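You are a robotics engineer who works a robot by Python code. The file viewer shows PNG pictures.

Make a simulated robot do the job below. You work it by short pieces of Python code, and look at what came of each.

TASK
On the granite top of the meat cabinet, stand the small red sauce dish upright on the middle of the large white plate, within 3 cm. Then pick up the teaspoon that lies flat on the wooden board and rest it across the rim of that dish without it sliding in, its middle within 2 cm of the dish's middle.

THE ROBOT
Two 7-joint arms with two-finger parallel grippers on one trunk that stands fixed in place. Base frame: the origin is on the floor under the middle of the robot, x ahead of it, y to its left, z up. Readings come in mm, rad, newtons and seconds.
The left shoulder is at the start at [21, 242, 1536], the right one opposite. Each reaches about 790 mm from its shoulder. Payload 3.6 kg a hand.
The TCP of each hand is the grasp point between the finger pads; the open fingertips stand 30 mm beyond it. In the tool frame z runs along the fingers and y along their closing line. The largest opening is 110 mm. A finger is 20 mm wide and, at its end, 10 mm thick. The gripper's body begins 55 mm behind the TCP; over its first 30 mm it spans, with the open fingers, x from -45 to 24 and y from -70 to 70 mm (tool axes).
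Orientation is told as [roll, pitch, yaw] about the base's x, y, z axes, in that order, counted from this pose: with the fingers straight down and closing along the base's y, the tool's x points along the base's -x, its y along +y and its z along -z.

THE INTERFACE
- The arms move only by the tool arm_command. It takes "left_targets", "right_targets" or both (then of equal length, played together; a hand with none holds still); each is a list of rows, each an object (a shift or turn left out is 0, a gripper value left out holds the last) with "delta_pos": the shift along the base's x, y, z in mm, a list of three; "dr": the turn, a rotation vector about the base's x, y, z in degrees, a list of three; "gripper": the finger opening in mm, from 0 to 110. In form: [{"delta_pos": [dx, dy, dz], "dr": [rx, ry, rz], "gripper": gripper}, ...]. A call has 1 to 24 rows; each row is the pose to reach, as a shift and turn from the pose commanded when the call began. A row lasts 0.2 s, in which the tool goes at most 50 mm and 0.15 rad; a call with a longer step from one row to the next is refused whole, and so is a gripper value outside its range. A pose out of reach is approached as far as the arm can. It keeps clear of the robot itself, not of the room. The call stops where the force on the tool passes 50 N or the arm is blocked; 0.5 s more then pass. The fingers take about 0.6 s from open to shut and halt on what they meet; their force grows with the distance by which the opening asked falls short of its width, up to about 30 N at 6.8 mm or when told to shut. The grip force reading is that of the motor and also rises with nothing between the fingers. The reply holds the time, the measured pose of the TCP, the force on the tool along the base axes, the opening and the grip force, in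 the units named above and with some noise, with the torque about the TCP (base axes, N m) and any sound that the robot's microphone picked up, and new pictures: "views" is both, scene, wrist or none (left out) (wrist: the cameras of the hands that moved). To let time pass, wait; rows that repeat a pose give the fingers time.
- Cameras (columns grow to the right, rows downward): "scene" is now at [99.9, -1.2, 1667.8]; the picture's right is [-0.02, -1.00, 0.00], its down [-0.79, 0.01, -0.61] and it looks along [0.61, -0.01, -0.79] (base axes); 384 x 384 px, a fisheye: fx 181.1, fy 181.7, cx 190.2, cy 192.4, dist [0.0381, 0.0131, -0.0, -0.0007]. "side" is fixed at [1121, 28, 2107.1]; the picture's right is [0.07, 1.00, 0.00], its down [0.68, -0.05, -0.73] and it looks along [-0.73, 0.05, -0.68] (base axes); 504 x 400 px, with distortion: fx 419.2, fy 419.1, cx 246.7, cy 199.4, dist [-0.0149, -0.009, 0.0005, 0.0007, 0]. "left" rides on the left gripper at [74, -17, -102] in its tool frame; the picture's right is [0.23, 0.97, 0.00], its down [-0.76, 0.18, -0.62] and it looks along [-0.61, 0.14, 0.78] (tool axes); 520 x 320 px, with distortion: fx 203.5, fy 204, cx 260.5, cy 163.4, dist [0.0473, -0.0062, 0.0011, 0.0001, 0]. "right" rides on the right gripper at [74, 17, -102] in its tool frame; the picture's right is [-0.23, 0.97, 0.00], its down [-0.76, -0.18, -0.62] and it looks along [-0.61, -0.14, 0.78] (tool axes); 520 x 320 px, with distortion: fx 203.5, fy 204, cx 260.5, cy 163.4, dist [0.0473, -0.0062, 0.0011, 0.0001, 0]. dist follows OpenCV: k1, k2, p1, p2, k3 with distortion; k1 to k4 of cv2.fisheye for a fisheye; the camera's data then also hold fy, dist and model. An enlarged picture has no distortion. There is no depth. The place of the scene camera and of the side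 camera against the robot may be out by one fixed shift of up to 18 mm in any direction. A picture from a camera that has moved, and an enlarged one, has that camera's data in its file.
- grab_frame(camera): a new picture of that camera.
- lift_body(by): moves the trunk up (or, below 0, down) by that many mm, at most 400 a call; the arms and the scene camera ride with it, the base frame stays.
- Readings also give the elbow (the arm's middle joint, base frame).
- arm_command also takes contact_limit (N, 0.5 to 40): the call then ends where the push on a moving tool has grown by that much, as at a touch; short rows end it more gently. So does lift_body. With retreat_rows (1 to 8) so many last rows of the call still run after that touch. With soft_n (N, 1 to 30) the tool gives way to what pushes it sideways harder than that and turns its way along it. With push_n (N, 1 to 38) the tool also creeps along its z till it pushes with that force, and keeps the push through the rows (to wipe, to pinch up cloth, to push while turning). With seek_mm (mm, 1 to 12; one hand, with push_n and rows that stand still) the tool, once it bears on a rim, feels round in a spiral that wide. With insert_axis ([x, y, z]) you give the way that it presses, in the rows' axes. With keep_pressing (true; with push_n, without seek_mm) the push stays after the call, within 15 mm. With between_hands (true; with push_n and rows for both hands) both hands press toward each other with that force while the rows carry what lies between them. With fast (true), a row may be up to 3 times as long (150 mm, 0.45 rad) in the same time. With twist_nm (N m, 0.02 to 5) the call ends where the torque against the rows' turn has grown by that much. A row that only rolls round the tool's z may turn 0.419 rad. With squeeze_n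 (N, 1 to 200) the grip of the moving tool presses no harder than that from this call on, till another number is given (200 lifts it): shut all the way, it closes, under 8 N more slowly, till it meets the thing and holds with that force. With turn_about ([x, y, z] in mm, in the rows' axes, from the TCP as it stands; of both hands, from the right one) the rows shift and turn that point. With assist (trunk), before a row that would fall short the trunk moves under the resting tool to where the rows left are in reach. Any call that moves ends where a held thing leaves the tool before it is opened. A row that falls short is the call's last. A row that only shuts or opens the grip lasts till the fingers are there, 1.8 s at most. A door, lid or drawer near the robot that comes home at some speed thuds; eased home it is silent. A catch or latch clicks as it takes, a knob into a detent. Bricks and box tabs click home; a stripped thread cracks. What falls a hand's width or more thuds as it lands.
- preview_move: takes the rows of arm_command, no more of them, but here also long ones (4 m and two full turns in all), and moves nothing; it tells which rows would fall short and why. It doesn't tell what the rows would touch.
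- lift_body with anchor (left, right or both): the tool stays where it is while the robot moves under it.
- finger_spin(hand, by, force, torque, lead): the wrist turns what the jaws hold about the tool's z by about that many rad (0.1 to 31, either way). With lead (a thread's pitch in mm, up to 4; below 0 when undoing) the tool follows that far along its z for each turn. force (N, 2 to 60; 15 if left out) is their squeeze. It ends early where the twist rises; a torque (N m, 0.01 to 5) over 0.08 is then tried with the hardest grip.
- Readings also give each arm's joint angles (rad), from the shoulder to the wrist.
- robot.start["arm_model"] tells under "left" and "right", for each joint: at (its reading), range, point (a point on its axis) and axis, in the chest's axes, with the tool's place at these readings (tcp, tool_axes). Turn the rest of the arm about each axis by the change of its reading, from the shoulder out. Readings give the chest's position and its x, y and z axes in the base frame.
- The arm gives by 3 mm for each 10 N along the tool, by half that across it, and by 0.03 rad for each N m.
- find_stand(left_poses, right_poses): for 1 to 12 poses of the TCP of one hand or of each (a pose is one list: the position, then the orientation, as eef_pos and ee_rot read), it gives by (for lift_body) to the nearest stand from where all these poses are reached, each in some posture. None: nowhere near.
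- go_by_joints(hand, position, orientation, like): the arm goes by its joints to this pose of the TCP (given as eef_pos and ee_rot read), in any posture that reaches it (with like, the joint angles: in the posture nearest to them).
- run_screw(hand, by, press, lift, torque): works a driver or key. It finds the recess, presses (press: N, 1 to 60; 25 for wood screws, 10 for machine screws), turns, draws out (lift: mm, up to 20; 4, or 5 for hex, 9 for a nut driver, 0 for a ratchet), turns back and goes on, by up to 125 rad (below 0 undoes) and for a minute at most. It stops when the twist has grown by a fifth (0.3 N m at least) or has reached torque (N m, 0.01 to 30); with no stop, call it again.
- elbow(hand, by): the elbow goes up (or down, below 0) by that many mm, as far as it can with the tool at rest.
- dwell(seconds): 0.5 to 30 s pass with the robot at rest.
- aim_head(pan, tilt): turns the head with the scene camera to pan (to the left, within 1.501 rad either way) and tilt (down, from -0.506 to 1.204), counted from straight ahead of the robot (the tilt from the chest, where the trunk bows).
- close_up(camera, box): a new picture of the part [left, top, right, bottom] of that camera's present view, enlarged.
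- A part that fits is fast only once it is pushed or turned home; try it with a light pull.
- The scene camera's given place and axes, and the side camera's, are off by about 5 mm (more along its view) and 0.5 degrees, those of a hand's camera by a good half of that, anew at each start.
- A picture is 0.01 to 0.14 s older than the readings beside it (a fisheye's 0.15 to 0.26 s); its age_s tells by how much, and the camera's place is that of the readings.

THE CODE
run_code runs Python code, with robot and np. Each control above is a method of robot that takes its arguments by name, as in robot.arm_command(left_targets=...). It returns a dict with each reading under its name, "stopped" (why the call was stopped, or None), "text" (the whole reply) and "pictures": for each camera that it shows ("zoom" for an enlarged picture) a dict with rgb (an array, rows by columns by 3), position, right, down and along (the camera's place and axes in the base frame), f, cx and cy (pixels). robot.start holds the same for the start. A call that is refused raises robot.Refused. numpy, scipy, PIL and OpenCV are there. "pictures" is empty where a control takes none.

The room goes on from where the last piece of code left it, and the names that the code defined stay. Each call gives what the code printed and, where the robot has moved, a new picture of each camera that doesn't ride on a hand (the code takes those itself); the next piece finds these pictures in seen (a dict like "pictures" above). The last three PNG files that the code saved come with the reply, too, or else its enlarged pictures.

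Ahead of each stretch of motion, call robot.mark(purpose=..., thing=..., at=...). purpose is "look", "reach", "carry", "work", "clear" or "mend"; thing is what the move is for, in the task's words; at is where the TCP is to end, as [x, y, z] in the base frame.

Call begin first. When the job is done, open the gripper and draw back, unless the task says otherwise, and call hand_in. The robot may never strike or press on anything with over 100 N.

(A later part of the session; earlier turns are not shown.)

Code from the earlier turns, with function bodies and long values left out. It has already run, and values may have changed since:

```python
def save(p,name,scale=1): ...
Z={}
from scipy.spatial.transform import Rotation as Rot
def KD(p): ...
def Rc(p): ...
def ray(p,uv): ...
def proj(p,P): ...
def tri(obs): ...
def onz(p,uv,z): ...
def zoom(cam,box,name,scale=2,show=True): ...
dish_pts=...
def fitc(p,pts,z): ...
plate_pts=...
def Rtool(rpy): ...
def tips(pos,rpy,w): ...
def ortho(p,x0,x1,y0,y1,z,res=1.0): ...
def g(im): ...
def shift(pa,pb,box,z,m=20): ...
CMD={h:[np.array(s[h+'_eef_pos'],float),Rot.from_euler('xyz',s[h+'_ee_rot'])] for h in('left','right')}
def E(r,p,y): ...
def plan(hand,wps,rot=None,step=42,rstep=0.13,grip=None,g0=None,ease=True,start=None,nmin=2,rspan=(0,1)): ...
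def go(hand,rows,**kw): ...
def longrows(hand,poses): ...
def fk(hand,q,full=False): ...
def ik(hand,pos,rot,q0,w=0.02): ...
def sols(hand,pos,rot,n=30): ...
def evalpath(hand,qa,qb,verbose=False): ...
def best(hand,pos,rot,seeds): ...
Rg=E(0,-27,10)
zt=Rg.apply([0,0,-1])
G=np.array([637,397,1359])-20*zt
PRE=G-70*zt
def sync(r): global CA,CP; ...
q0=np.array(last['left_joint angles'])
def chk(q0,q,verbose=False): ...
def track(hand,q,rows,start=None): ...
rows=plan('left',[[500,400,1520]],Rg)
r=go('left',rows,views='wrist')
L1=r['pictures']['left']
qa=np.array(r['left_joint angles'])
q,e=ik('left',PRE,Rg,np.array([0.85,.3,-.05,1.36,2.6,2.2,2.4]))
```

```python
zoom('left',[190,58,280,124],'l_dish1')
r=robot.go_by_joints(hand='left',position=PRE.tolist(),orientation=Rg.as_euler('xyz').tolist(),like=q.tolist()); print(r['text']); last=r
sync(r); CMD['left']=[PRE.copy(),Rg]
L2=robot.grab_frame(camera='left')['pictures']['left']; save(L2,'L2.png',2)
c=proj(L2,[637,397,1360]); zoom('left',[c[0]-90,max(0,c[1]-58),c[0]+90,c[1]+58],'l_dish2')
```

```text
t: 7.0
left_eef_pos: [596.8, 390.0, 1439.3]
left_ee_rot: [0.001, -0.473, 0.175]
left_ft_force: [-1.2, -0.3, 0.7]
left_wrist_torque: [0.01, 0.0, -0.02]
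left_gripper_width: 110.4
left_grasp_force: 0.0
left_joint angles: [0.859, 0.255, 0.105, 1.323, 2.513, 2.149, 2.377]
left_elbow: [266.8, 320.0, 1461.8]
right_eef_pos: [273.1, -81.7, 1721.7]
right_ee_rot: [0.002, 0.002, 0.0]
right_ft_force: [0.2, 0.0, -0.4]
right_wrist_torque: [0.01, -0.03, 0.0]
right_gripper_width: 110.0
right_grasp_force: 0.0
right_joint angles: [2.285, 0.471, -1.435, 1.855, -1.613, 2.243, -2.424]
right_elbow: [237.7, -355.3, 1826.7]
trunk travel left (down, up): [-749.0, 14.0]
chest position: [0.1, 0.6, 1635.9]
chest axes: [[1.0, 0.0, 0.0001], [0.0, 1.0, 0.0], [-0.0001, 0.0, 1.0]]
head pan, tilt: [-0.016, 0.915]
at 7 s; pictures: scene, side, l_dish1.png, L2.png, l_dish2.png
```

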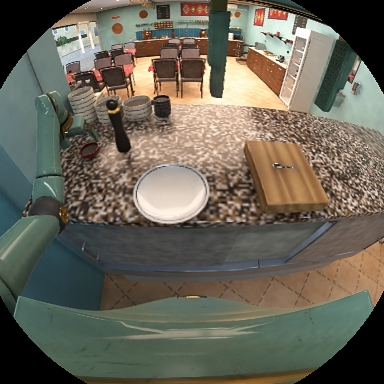

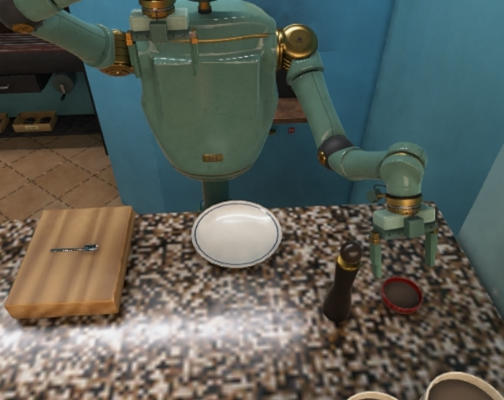

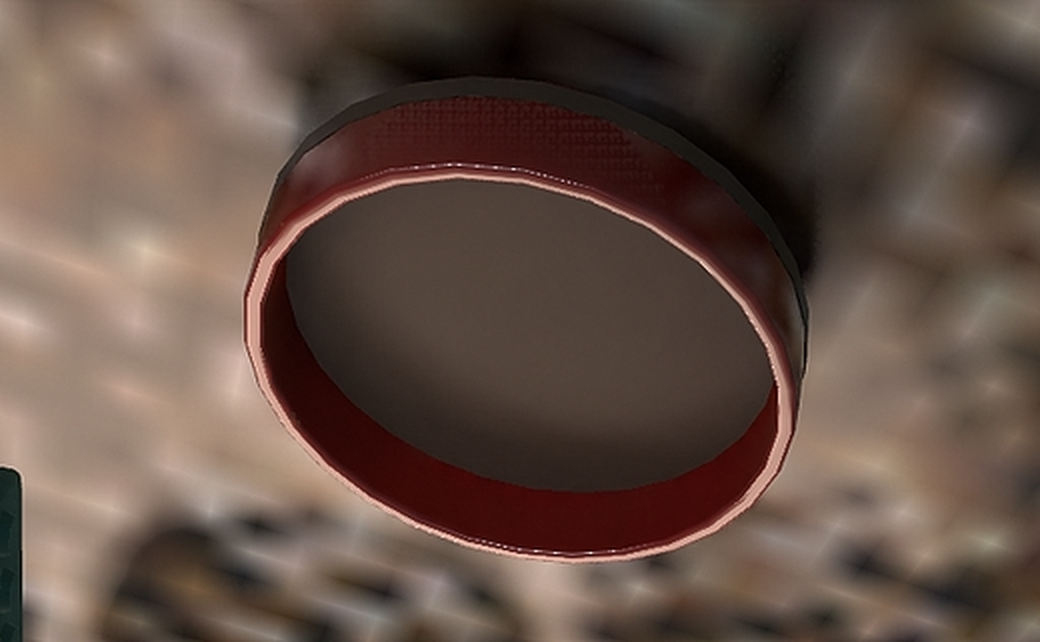

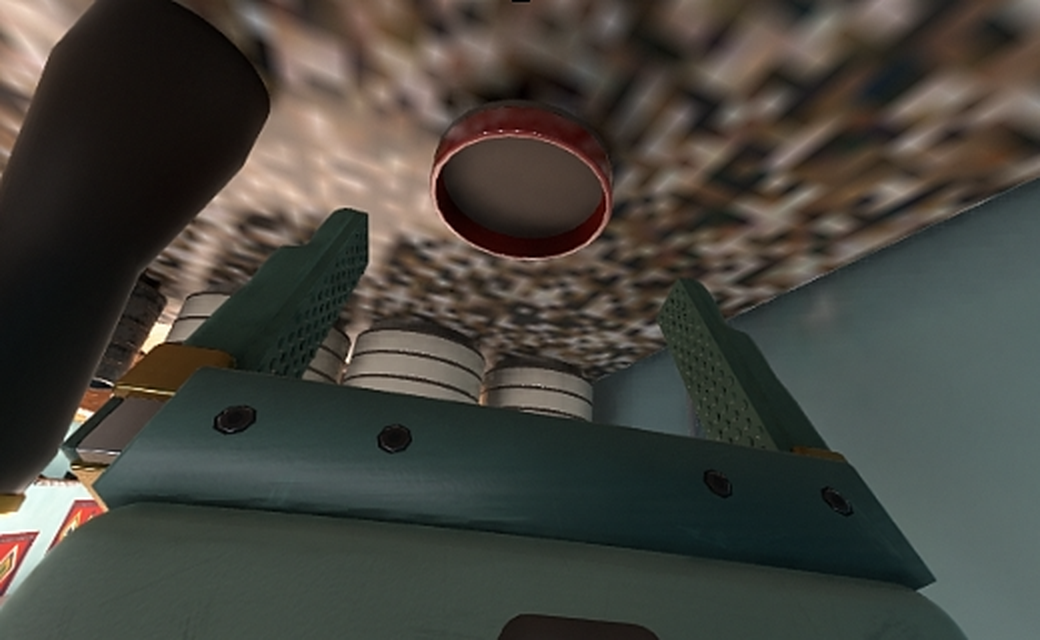

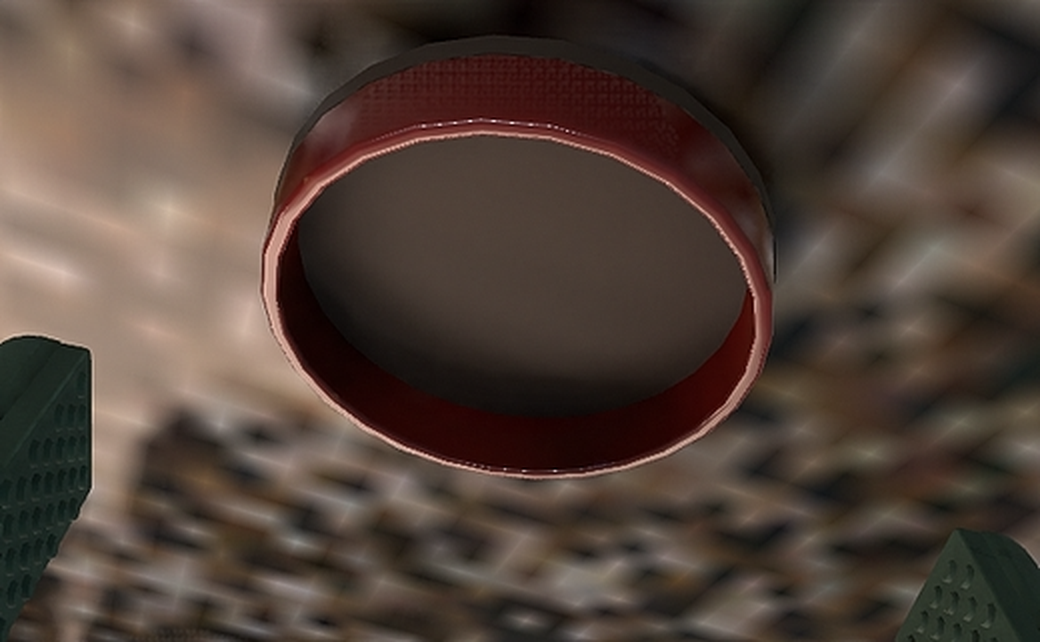

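```python
dish_pts['l_dish1']=np.array([(252,315),(265,255),(310,210),(380,180),(460,170),(540,177),(620,204),(700,254),(760,320),(787,390),(783,450),(745,507),(680,543),(590,557),(500,549),(410,518),(330,465),(272,395)])/2
dish_pts['l_dish2']=np.array([(268,280),(283,220),(330,172),(400,140),(480,127),(560,133),(640,161),(710,210),(752,265),(762,325),(740,395),(690,440),(620,467),(540,474),(450,463),(370,428),(305,375),(277,325)])/2
for z in (1360,1363,1366,1369):
    print(z)
    for k,v in dish_pts.items():
        if k!='h_dish2': print('  ',k,*fitc(Z[k],v,z))
for z in (1334,1337,1340,1343):
    print(z,shift(L2,L1,(540,620,450,530),z),shift(L1,Z['l_tab'],(480,560,440,540),z),shift(L2,Z['s_area'],(540,620,450,530),z))
for mid,my in (([500,320,1420],-5),([520,310,1420],-10)):
  for yaw in(-25,-40):
    Rp=E(0,-27,yaw); Pp=np.array([429,54,1364])-20*Rp.apply([0,0,-1])
    print(mid,yaw,robot.preview_move(left_targets=longrows('left',[(G,Rg),(G+[-15,0,30],Rg),(mid,E(0,-27,my)),(Pp+[0,0,40],Rp),(Pp,Rp)]))['text'][:130])
```

```text
1360
   s_dish2 [629.527 392.977  40.589] 0.2860580340268528
   r_dish [642.701 404.217  41.445] 0.22716718825806245
   l_dish [645.634 396.221  41.369] 0.3120527965571172
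   l_dish1 [640.998 396.422  41.987] 0.2653170584744824
   l_dish2 [641.368 397.634  42.872] 0.2267296551142607
1363
   s_dish2 [631.501 391.511  40.426] 0.2849093603525366
   r_dish [639.071 400.355  41.104] 0.22530108320664097
   l_dish [642.025 396.967  41.046] 0.3096129779757538
   l_dish1 [637.601 395.99   41.415] 0.26169909858618234
   l_dish2 [638.04  396.662  41.934] 0.22176839351438865
1366
   s_dish2 [633.474 390.045  40.263] 0.28376068667823
   r_dish [635.441 396.493  40.764] 0.2234349781552325
   l_dish [638.417 397.713  40.722] 0.3071731593943864
   l_dish1 [634.204 395.559  40.842] 0.2580811386978929
   l_dish2 [634.713 395.69   40.996] 0.21680713191452258
1369
   s_dish2 [635.448 388.58   40.1  ] 0.2826120130039059
   r_dish [631.811 392.632  40.423] 0.22156887310384313
   l_dish [634.808 398.458  40.399] 0.30473334081302383
   l_dish1 [630.808 395.128  40.27 ] 0.25446317880960034
   l_dish2 [631.385 394.717  40.058] 0.2118458703146398
1334 (1, -3, 0.98) (6, -1, 0.9) (-8, -7, 0.95)
1337 (1, -2, 0.98) (5, 1, 0.92) (-4, -7, 0.96)
1340 (0, -1, 0.98) (4, 2, 0.94) (0, -6, 0.98)
1343 (-1, 0, 0.98) (3, 4, 0.96) (4, -5, 0.98)
[500, 320, 1420] -25 every row is in reach
[500, 320, 1420] -40 every row is in reach
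[520, 310, 1420] -25 every row is in reach
[520, 310, 1420] -40 every row is in reach
at 7 s; pictures: scene, side
```

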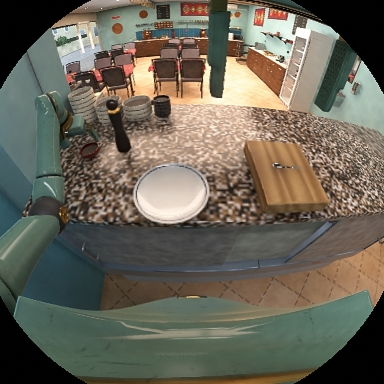

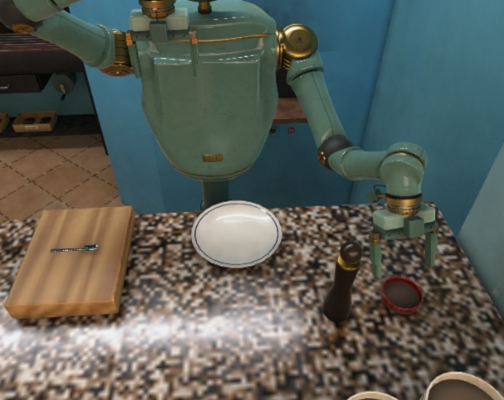

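```python
G=np.array([635,395.5,1359.])-20*zt
robot.mark(purpose='reach',thing='small red sauce dish',at=G.round().tolist())
rows=plan('left',[G],step=25,nmin=4)
r=go('left',rows,views='wrist'); last=r
L3=r['pictures']['left']; save(L3,'L3.png',2)
zoom('side',[360,255,445,325],'s_g')
c=proj(L3,[635,396,1360]); zoom('left',[c[0]-110,max(0,c[1]-68),c[0]+110,c[1]+68],'l_dish3')
```

```text
t: 8.2
left_eef_pos: [624.8, 394.3, 1376.8]
left_ee_rot: [0.0, -0.471, 0.175]
left_ft_force: [-0.4, 0.6, -0.7]
left_wrist_torque: [-0.02, 0.04, -0.01]
left_gripper_width: 110.4
left_grasp_force: 0.0
left_joint angles: [0.895, 0.112, 0.323, 1.075, 2.47, 1.801, 2.402]
left_elbow: [278.0, 288.2, 1465.5]
right_eef_pos: [273.3, -81.6, 1721.8]
right_ee_rot: [0.0, 0.002, 0.0]
right_ft_force: [0.6, 0.3, 0.4]
right_wrist_torque: [0.02, 0.01, 0.01]
right_gripper_width: 110.0
right_grasp_force: 0.1
right_joint angles: [2.288, 0.471, -1.435, 1.854, -1.613, 2.244, -2.428]
right_elbow: [236.8, -356.8, 1831.4]
left joints allow a turn about the tool's z of: [5.585, -0.698]
trunk travel left (down, up): [-749.0, 14.0]
chest position: [1.3, -0.2, 1634.6]
chest axes: [[1.0, 0.0, -0.0001], [0.0, 1.0, -0.0001], [0.0001, 0.0001, 1.0]]
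head pan, tilt: [-0.016, 0.915]
at 8 s; pictures: scene, side, L3.png, s_g.png, l_dish3.png
```

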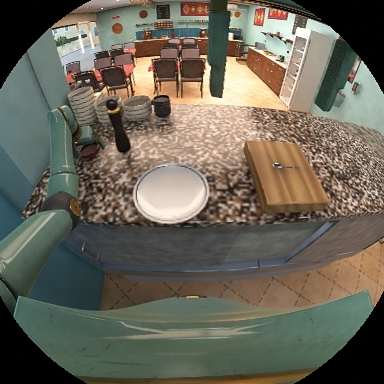

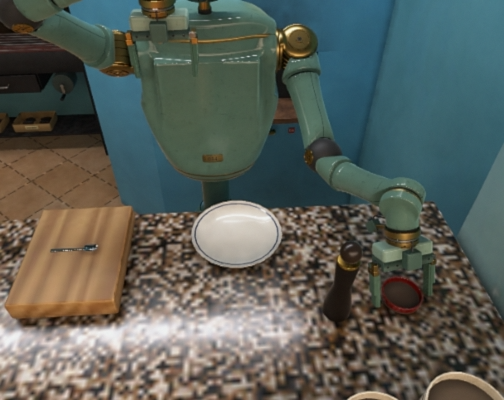

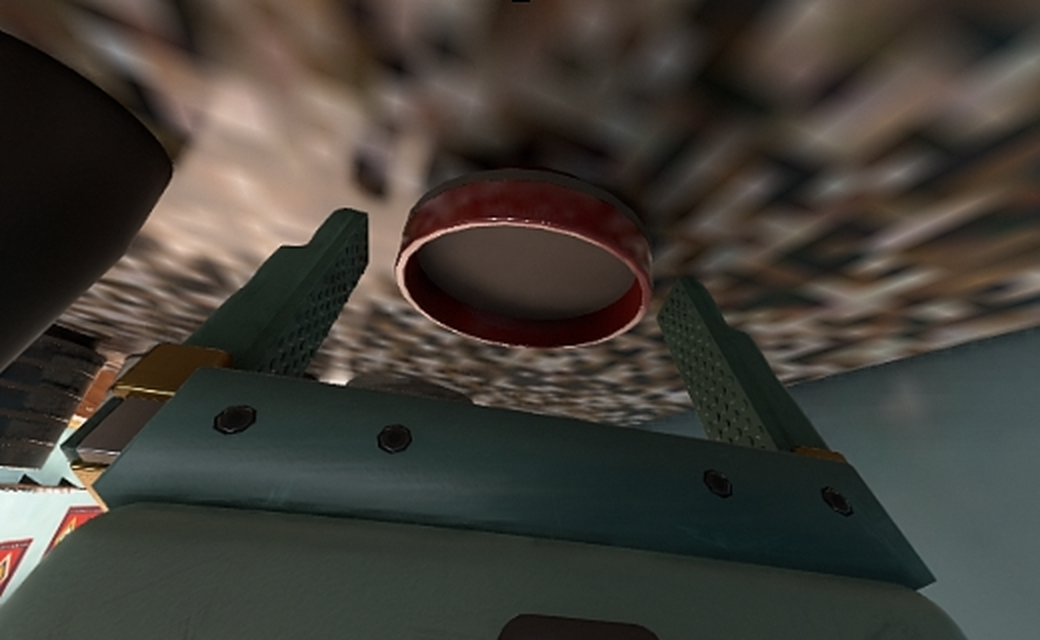

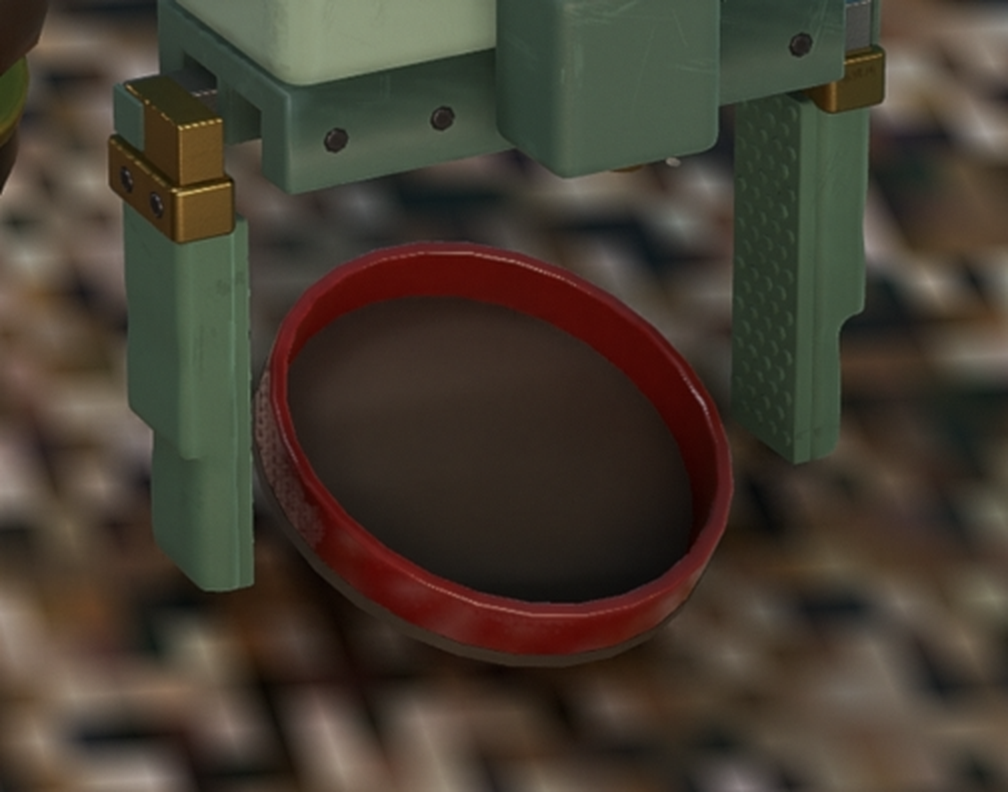

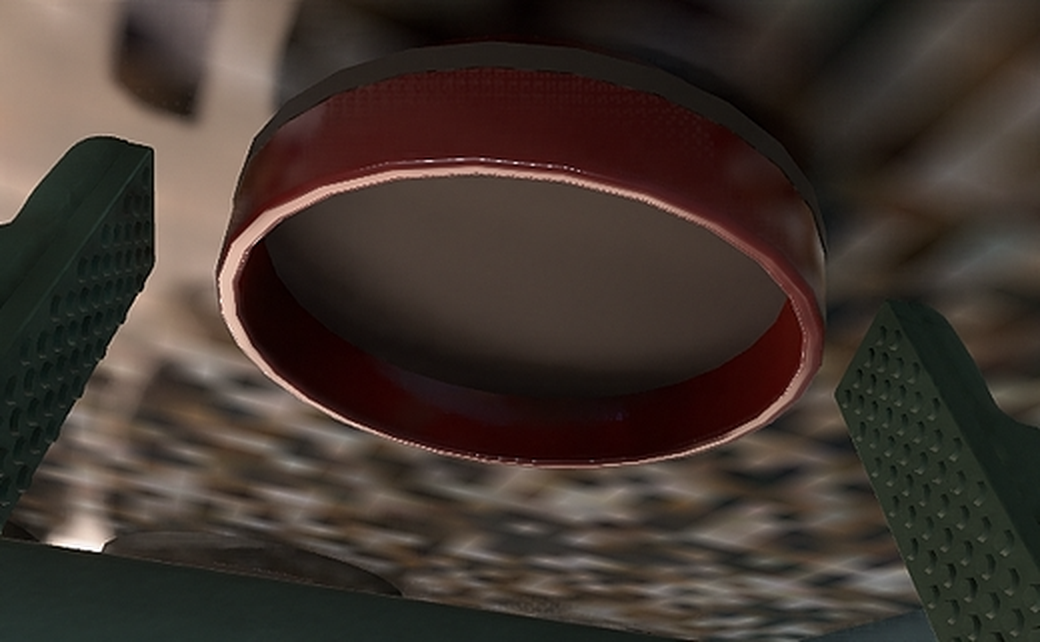

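```python
A,B=Z['s_g'],Z['l_dish3']
h=lambda *a:np.array(a)/2
t1=tri([(A,h(253,585)),(B,h(155,272))]); t2=tri([(A,h(795,462)),(B,h(836,393))]); t3=tri([(A,h(733,415)),(B,h(890,300))])
print(t1,t2,t3); print(tips(last['left_eef_pos'],last['left_ee_rot'],110))
dish_pts['l_dish3']=np.array([(228,285),(245,237),(300,198),(380,174),(470,167),(570,176),(660,203),(740,242),(795,290),(811,345),(790,398),(730,436),(650,459),(560,465),(470,457),(380,433),(300,395),(245,340)])/2
for z in (1362,1364,1366,1368): print(z,fitc(B,dish_pts['l_dish3'],z),fitc(Z['s_dish2'],dish_pts['s_dish2'],z))
```

```text
(array([ 657.684,  341.157, 1355.26 ]), [2.8, 2.8]) (array([ 636.358,  451.387, 1354.223]), [2.4, 2.4]) (array([ 619.618,  448.559, 1345.755]), [2.6, 2.6])
[[ 656.556  344.062 1354.604]
 [ 639.006  340.959 1345.529]
 [ 637.405  452.382 1354.604]
 [ 619.854  449.279 1345.529]]
1362 (array([641.953, 398.112,  43.639]), np.float64(0.21932256491170876)) (array([630.843, 392.   ,  40.481]), np.float64(0.2852922515773172))
1364 (array([638.454, 396.951,  42.413]), np.float64(0.213161818706309)) (array([632.159, 391.023,  40.372]), np.float64(0.28452646912775875))
1366 (array([634.955, 395.791,  41.187]), np.float64(0.207001072500931)) (array([633.474, 390.045,  40.263]), np.float64(0.28376068667823))
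1368 (array([631.457, 394.631,  39.961]), np.float64(0.20084032629554177)) (array([634.79 , 389.068,  40.155]), np.float64(0.28299490422867335))
at 8 s; pictures: none, as the robot has not moved
```

```python
r=go('left',[{'gripper':0}],squeeze_n=16,views='wrist'); last=r
c=proj(L3,[635,396,1360]); BOXL=[c[0]-110,max(0,c[1]-68),c[0]+110,c[1]+68]; zoom('left',BOXL,'l_dish4')
Rp=E(0,-27,-28); PC=np.array([429,54.]); Pp=np.r_[PC,1359+6]-20*Rp.apply([0,0,-1])
rows=plan('left',[G+[-6,-1,25],[545,365,1428],[465,235,1430],Pp+[6,35,45],Pp+[0,0,18]],Rp,step=36,rspan=(0.12,0.92))
print(len(rows),robot.preview_move(left_targets=rows)['text'])
for w in rows: print(np.round(CMD['left'][0]+w['delta_pos']),np.round(w['dr'],1))
```

```text
t: 9.8
left_eef_pos: [626.3, 394.8, 1375.6]
left_ee_rot: [-0.001, -0.469, 0.175]
left_ft_force: [0.2, -0.2, 0.4]
left_mean force: [-0.07, 0.02, 0.11]
left_wrist_torque: [0.0, -0.02, 0.05]
left_gripper_width: 79.3
left_grasp_force: 13.8
left_joint angles: [0.899, 0.112, 0.326, 1.066, 2.468, 1.798, 2.402]
left_elbow: [278.5, 285.4, 1465.0]
right_eef_pos: [273.0, -81.2, 1722.3]
right_ee_rot: [0.0, 0.002, 0.0]
right_ft_force: [1.0, -0.1, 0.2]
right_mean force: [0.12, -0.16, -0.04]
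right_wrist_torque: [0.0, 0.04, -0.05]
right_gripper_width: 110.0
right_grasp_force: 0.0
right_joint angles: [2.286, 0.469, -1.435, 1.854, -1.613, 2.244, -2.428]
right_elbow: [236.8, -356.8, 1831.4]
left joints allow a turn about the tool's z of: [5.585, -0.698]
trunk travel left (down, up): [-749.0, 14.0]
chest position: [1.5, -0.1, 1634.6]
chest axes: [[1.0, 0.0, -0.0002], [0.0, 1.0, -0.0001], [0.0002, 0.0001, 1.0]]
head pan, tilt: [-0.016, 0.915]
15 every row is in reach
[ 624.  394. 1390.] [ 0. -0. -0.]
[ 609.  390. 1411.] [ 0. -0. -0.]
[ 578.  380. 1422.] [ 0.  -0.  -2.1]
[ 547.  366. 1428.] [ 0.  -0.  -5.6]
[ 522.  343. 1429.] [ 0.  -0.  -9.2]
[ 502.  315. 1429.] [  0.   -0.  -12.7]
[ 486.  285. 1430.] [  0.   -0.  -16.3]
[ 472.  254. 1430.] [  0.   -0.  -19.8]
[ 460.  222. 1430.] [  0.   -0.  -23.4]
[ 450.  189. 1430.] [  0.   -0.  -26.9]
[ 441.  156. 1429.] [  0.   -0.  -30.5]
[ 433.  122. 1429.] [  0.  -0. -34.]
[ 426.   89. 1427.] [  0.   -0.  -37.5]
[ 422.   68. 1411.] [  0.  -0. -38.]
[ 421.   58. 1401.] [  0.  -0. -38.]
at 10 s; pictures: scene, side, l_dish4.png
```

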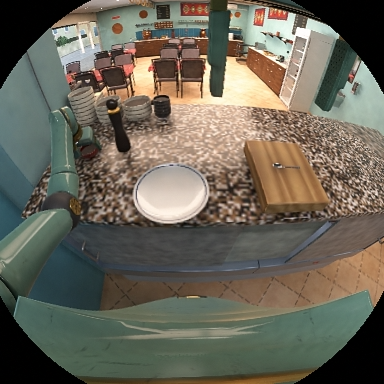

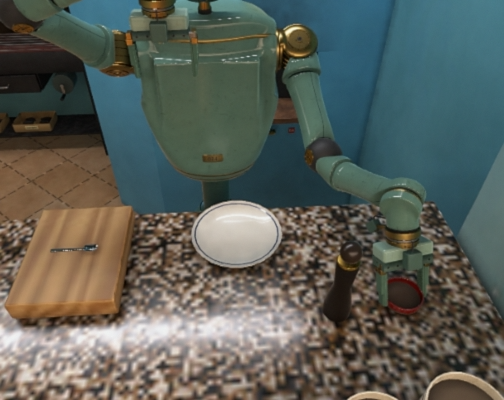

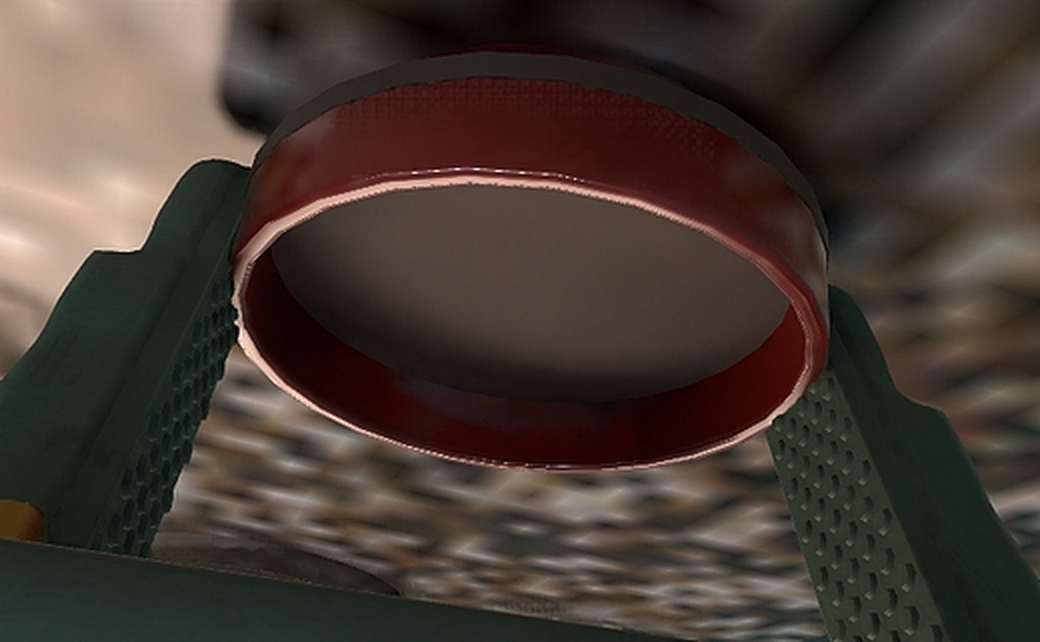

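```python
robot.mark(purpose='carry',thing='small red sauce dish',at=Pp.round().tolist())
r=go('left',rows,views='wrist'); last=r
L5=r['pictures']['left']; save(L5,'L5.png',2)
zoom('left',BOXL,'l_dish5'); zoom('side',[177,175,297,295],'s_p1')
```

```text
t: 13.2
left_eef_pos: [419.6, 57.5, 1400.7]
left_ee_rot: [0.002, -0.468, -0.489]
left_ft_force: [1.0, 0.3, -0.8]
left_wrist_torque: [-0.02, 0.01, -0.01]
left_gripper_width: 79.2
left_grasp_force: 14.2
left_joint angles: [0.456, -0.017, -0.494, 2.056, 2.262, 2.623, 2.199]
left_elbow: [181.0, 221.3, 1369.4]
right_eef_pos: [272.6, -81.6, 1722.4]
right_ee_rot: [0.0, 0.002, 0.0]
right_ft_force: [-0.1, -0.5, 0.2]
right_wrist_torque: [0.02, 0.02, 0.01]
right_gripper_width: 110.0
right_grasp_force: 0.1
right_joint angles: [2.286, 0.469, -1.435, 1.854, -1.613, 2.244, -2.428]
right_elbow: [236.8, -356.8, 1831.4]
left joints allow a turn about the tool's z of: [5.76, -0.524]
trunk travel left (down, up): [-749.0, 14.0]
chest position: [1.1, -0.5, 1634.8]
chest axes: [[1.0, 0.0, 0.0], [0.0, 1.0, 0.0002], [0.0, -0.0002, 1.0]]
head pan, tilt: [-0.016, 0.915]
at 13 s; pictures: scene, side, L5.png, l_dish5.png, s_p1.png
```

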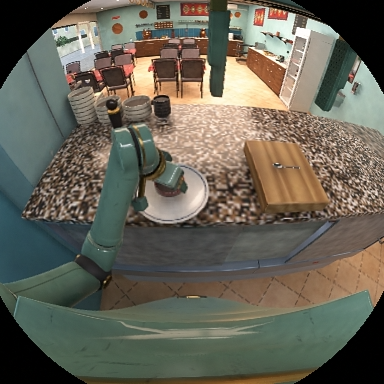

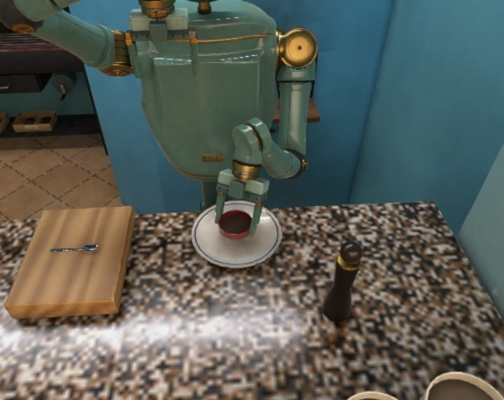

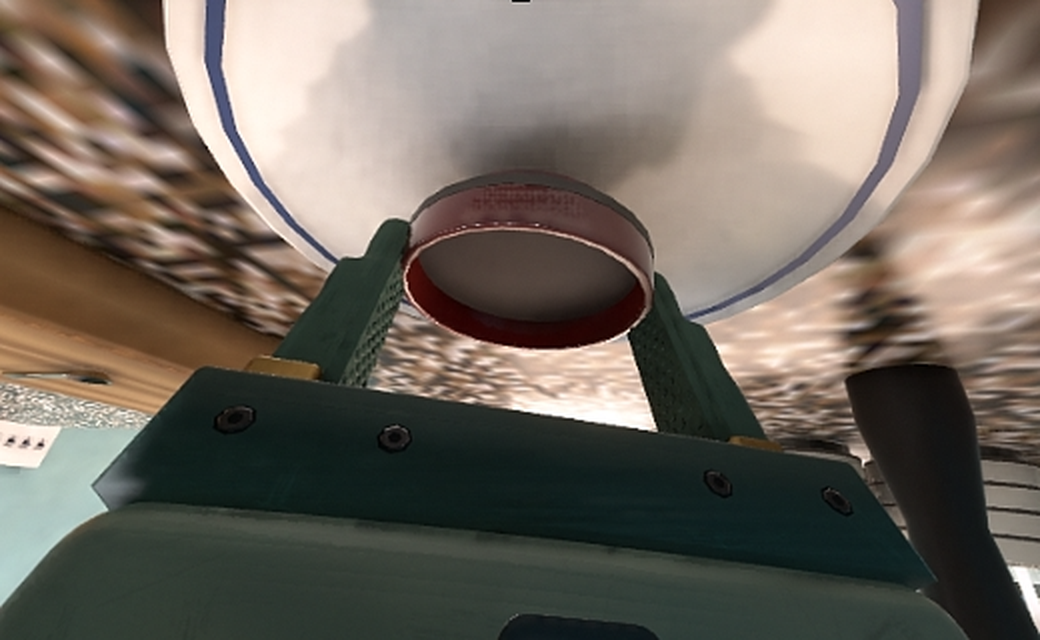

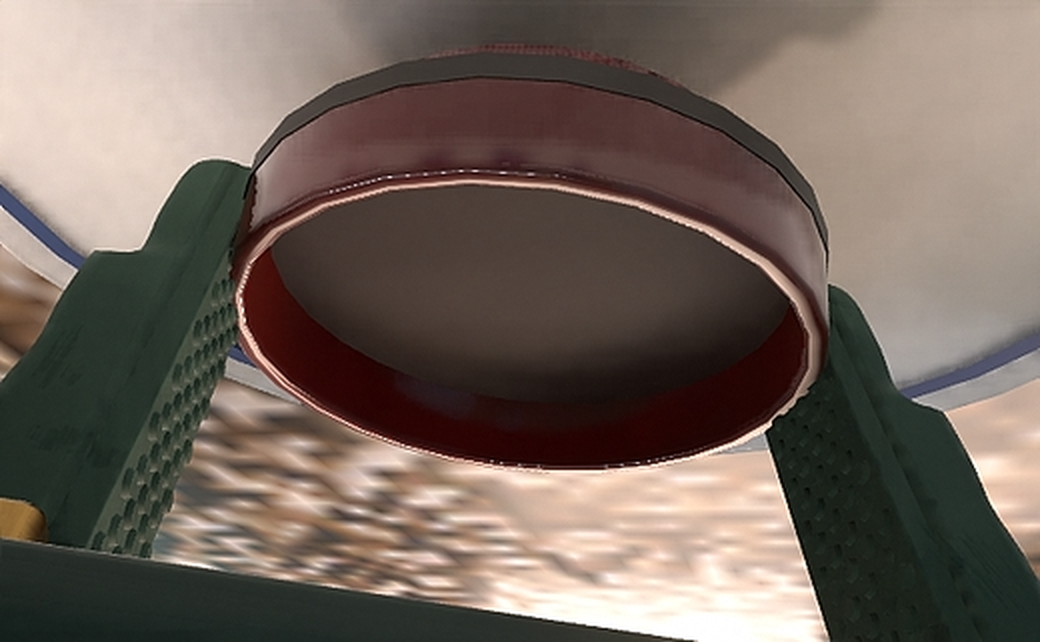

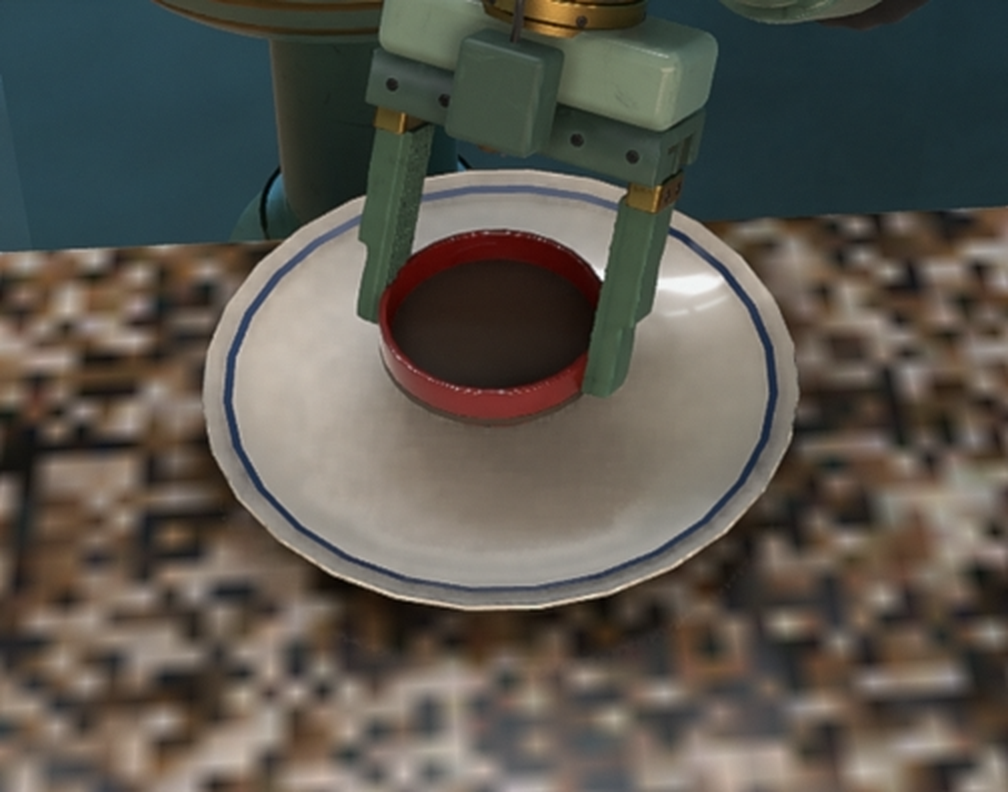

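```python
pp=np.array([(163,5),(166,50),(188,115),(222,175),(265,228),(310,265),(740,311),(820,275),(885,220),(935,155),(971,75),(978,10)])/2
for z in (1355,1358,1361): print(z,fitc(L5,pp,z))
rp=np.array([(384,315),(400,272),(445,242),(500,233),(555,245),(590,272),(570,365),(530,386),(480,391),(430,377),(395,348)])/2
print('dish in side',fitc(Z['s_p1'],rp,1392),'plate in side',fitc(Z['s_plate'],plate_pts['s_plate'],1360))
rows=[{'delta_pos':[0.5*min(k,2),-1.3*min(k,3),-d]} for k,d in enumerate([5,9,12,14.5,17,19.5,22,24.5,27,29],1)]
r=go('left',rows,contact_limit=3,views='wrist'); last=r
zoom('left',BOXL,'l_dish6'); zoom('side',[177,175,297,295],'s_p2')
```

```text
1355 (array([435.571,  52.675, 115.962]), np.float64(1.2487684125697442))
1358 (array([431.997,  53.857, 112.578]), np.float64(1.212325754615376))
1361 (array([428.423,  55.04 , 109.193]), np.float64(1.175883096661005))
dish in side (array([427.298,  50.275,  39.521]), np.float64(0.27964869233799794)) plate in side (array([428.76 ,  52.64 , 109.029]), np.float64(0.8569673361345264))
t: 15.5
left_eef_pos: [421.4, 54.2, 1380.0]
left_ee_rot: [0.002, -0.468, -0.489]
left_ft_force: [0.1, -0.2, 1.0]
left_wrist_torque: [-0.06, 0.0, 0.0]
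left_gripper_width: 79.2
left_grasp_force: 14.5
left_joint angles: [0.377, -0.079, -0.452, 2.026, 2.271, 2.492, 2.208]
left_elbow: [160.5, 205.9, 1356.9]
right_eef_pos: [272.8, -81.4, 1722.4]
right_ee_rot: [0.002, 0.002, 0.0]
right_ft_force: [-0.4, 0.1, -0.1]
right_wrist_torque: [0.01, 0.03, -0.01]
right_gripper_width: 110.0
right_grasp_force: 0.0
right_joint angles: [2.286, 0.471, -1.435, 1.854, -1.613, 2.244, -2.426]
right_elbow: [236.8, -356.8, 1831.4]
left joints allow a turn about the tool's z of: [5.76, -0.175]
trunk travel left (down, up): [-749.0, 14.0]
chest position: [1.3, -0.3, 1634.7]
chest axes: [[1.0, 0.0, -0.0001], [0.0, 1.0, 0.0], [0.0001, 0.0, 1.0]]
head pan, tilt: [-0.016, 0.915]
stopped in row 9 (left hand): the force on the tool changed by as much as was asked; the commanded pose now lies on the row's line, as far along as the tool got
at 16 s; pictures: scene, side, l_dish6.png, s_p2.png
```

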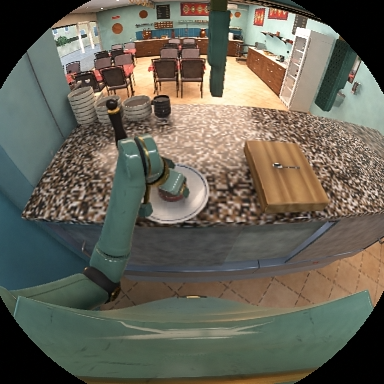

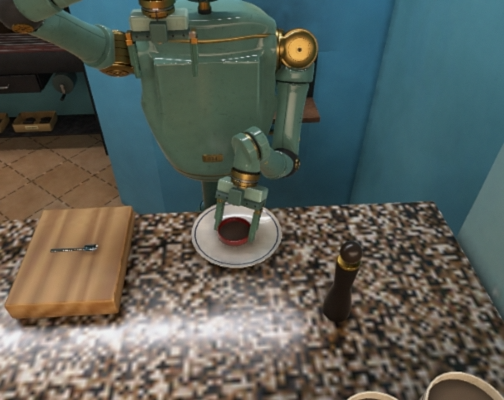

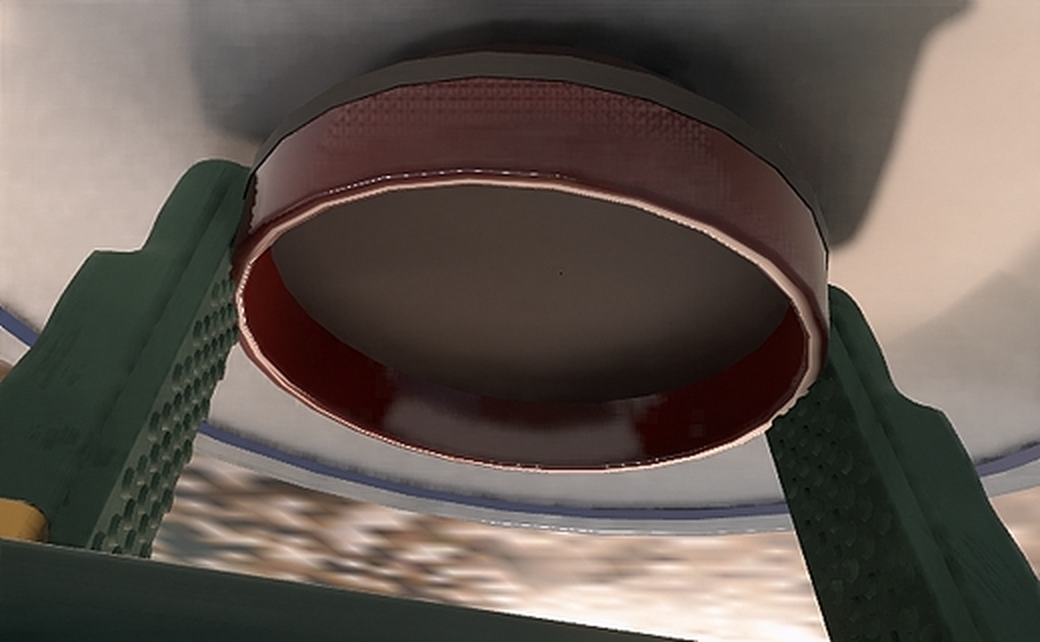

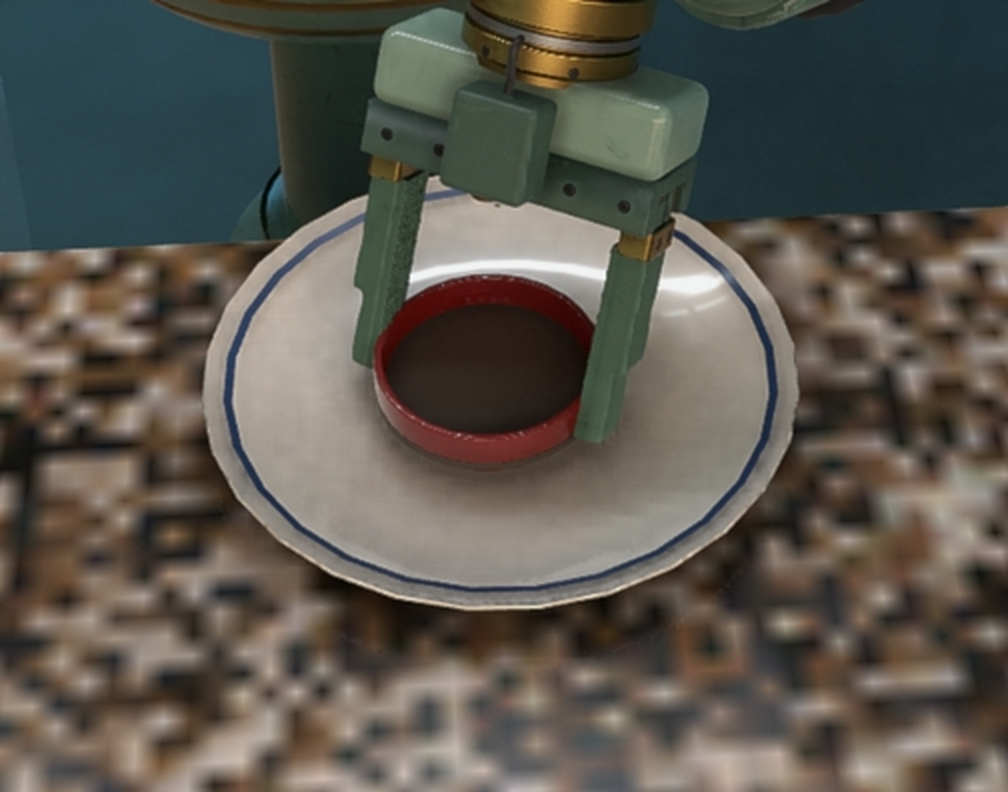

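```python
p0=CMD['left'][0].copy(); PARK=np.array([430,275,1455.]); Rk=E(0,-30,-35)
rows=[{'gripper':100}]+plan('left',[p0+[-6,4,40],p0+[-8,60,68],PARK],Rk,step=42,grip=100,rspan=(0.25,1))
t=robot.preview_move(left_targets=rows)['text']; print(len(rows),t)
if t.startswith('every'):
    robot.mark(purpose='clear',thing='small red sauce dish',at=PARK.tolist())
    r=go('left',rows,views='wrist'); last=r
    zoom('side',[177,175,297,295],'s_p3')
    zoom('side',[40,222,108,275],'s_spoon2')
    zoom('scene',[267,147,305,185],'h_spoon2')
```

```text
9 every row is in reach
t: 18.0
left_eef_pos: [431.4, 277.6, 1455.4]
left_ee_rot: [0.0, -0.525, -0.61]
left_ft_force: [-0.3, -0.4, 0.3]
left_wrist_torque: [-0.01, -0.01, 0.02]
left_gripper_width: 100.4
left_grasp_force: 0.0
left_joint angles: [0.468, 0.408, 0.059, 2.117, 2.728, 2.775, 1.728]
left_elbow: [174.4, 364.7, 1390.4]
right_eef_pos: [272.7, -81.5, 1722.4]
right_ee_rot: [0.002, 0.002, 0.0]
right_ft_force: [0.0, -0.3, 1.6]
right_wrist_torque: [0.03, -0.03, 0.04]
right_gripper_width: 110.0
right_grasp_force: 0.1
right_joint angles: [2.286, 0.471, -1.435, 1.854, -1.613, 2.244, -2.428]
right_elbow: [236.8, -356.8, 1831.4]
left joints allow a turn about the tool's z of: [4.712, -1.396]
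trunk travel left (down, up): [-749.0, 14.0]
chest position: [1.2, -0.4, 1634.6]
chest axes: [[1.0, 0.0, 0.0], [0.0, 1.0, 0.0001], [0.0, -0.0001, 1.0]]
head pan, tilt: [-0.016, 0.915]
at 18 s; pictures: scene, side, s_p3.png, s_spoon2.png, h_spoon2.png
```

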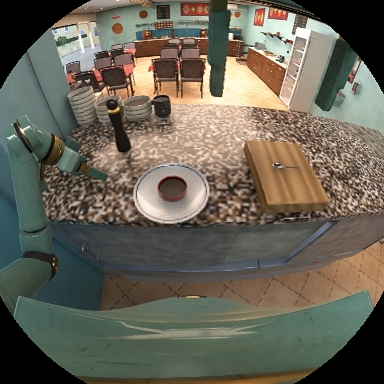

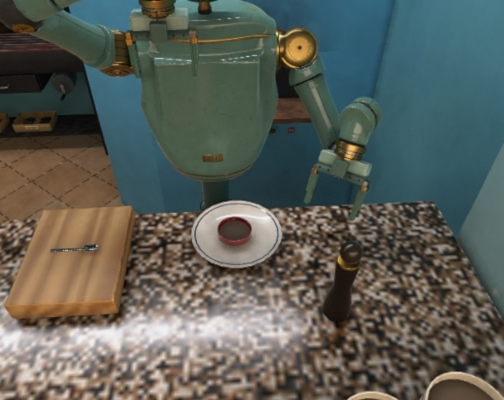

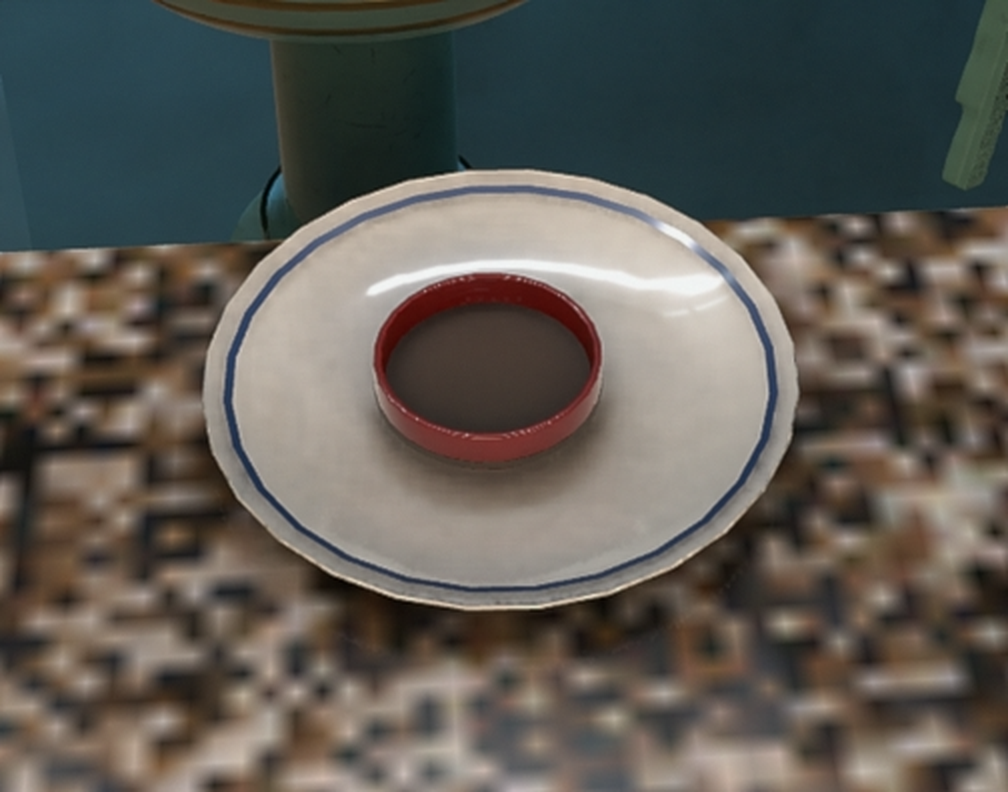

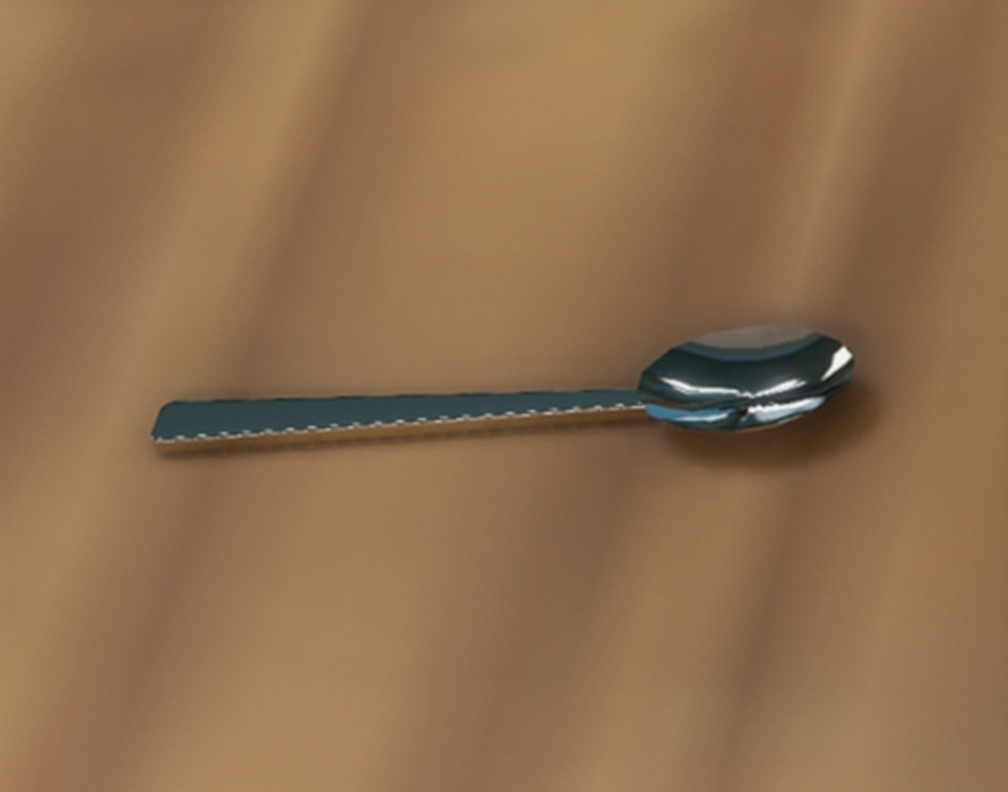

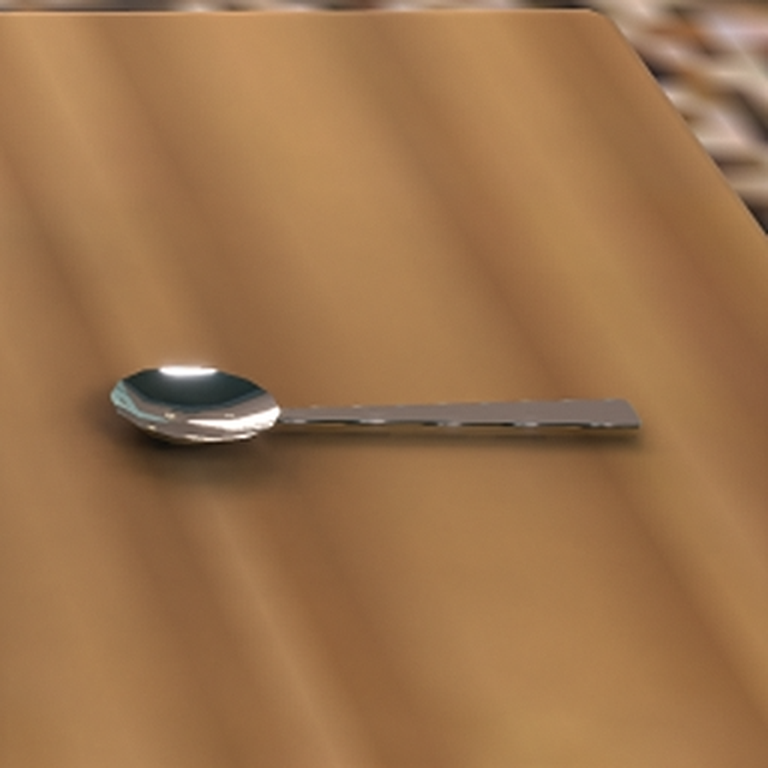

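```python
A,B=Z['s_spoon2'],Z['h_spoon2']
print('end',tri([(A,h(158,421)),(B,h(633,412))]))
print('neck',tri([(A,h(640,398)),(B,h(281,413))]),tri([(A,h(640,398)),(Z['r_spoon'],(245,180))]))
print('tip',tri([(A,h(853,360)),(B,h(112,392))]),tri([(A,h(853,360)),(Z['r_spoon'],(335,176))]))
print(onz(A,h(158,421),1393),onz(A,h(640,398),1397),onz(A,h(853,360),1401))
print('end width',np.linalg.norm(onz(A,h(166,402),1393)-onz(A,h(152,440),1393)),'neck width',np.linalg.norm(onz(A,h(638,390),1396)-onz(A,h(636,407),1396)))
R1=robot.grab_frame(camera='right')['pictures']['right']; save(R1,'R1.png',2)
save(last['pictures']['left'],'L7.png',2)
rp=np.array([(378,360),(392,318),(435,286),(490,275),(545,288),(585,320),(598,360),(580,402),(535,430),(485,437),(430,425),(390,395)])/2
print('dish in side',fitc(Z['s_p3'],rp,1372))
sync(last)
Rs=E(0,0,-90)
for yaw in (-90,-70,-50):
    print(robot.preview_move(right_targets=longrows('right',[([485,-312,1470],Rs),([485,-312,1420],Rs),([480,-300,1460],Rs),([430,50,1440],E(0,0,yaw)),([430,50,1398],E(0,0,yaw)),([400,-100,1520],E(0,0,yaw))]))['text'])
```

```text
end (array([ 484.157, -369.253, 1393.299]), [4.0, 4.0])
neck (array([ 484.699, -298.097, 1393.465]), [4.8, 4.8]) (array([ 490.089, -291.345, 1395.923]), [0.4, 0.4])
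tip (array([ 485.479, -263.569, 1399.405]), [3.7, 3.7]) (array([ 490.431, -257.203, 1401.856]), [1.4, 1.4])
[ 486.719 -364.99  1393.   ] [ 490.801 -291.343 1397.   ] [ 488.992 -259.035 1401.   ]
end width 7.502609962523982 neck width 3.424435498118522
dish in side (array([430.506,  47.716,  40.185]), np.float64(0.42630107030959025))
every row is in reach
every row is in reach
every row is in reach
at 18 s; pictures: scene, side, R1.png, L7.png
```

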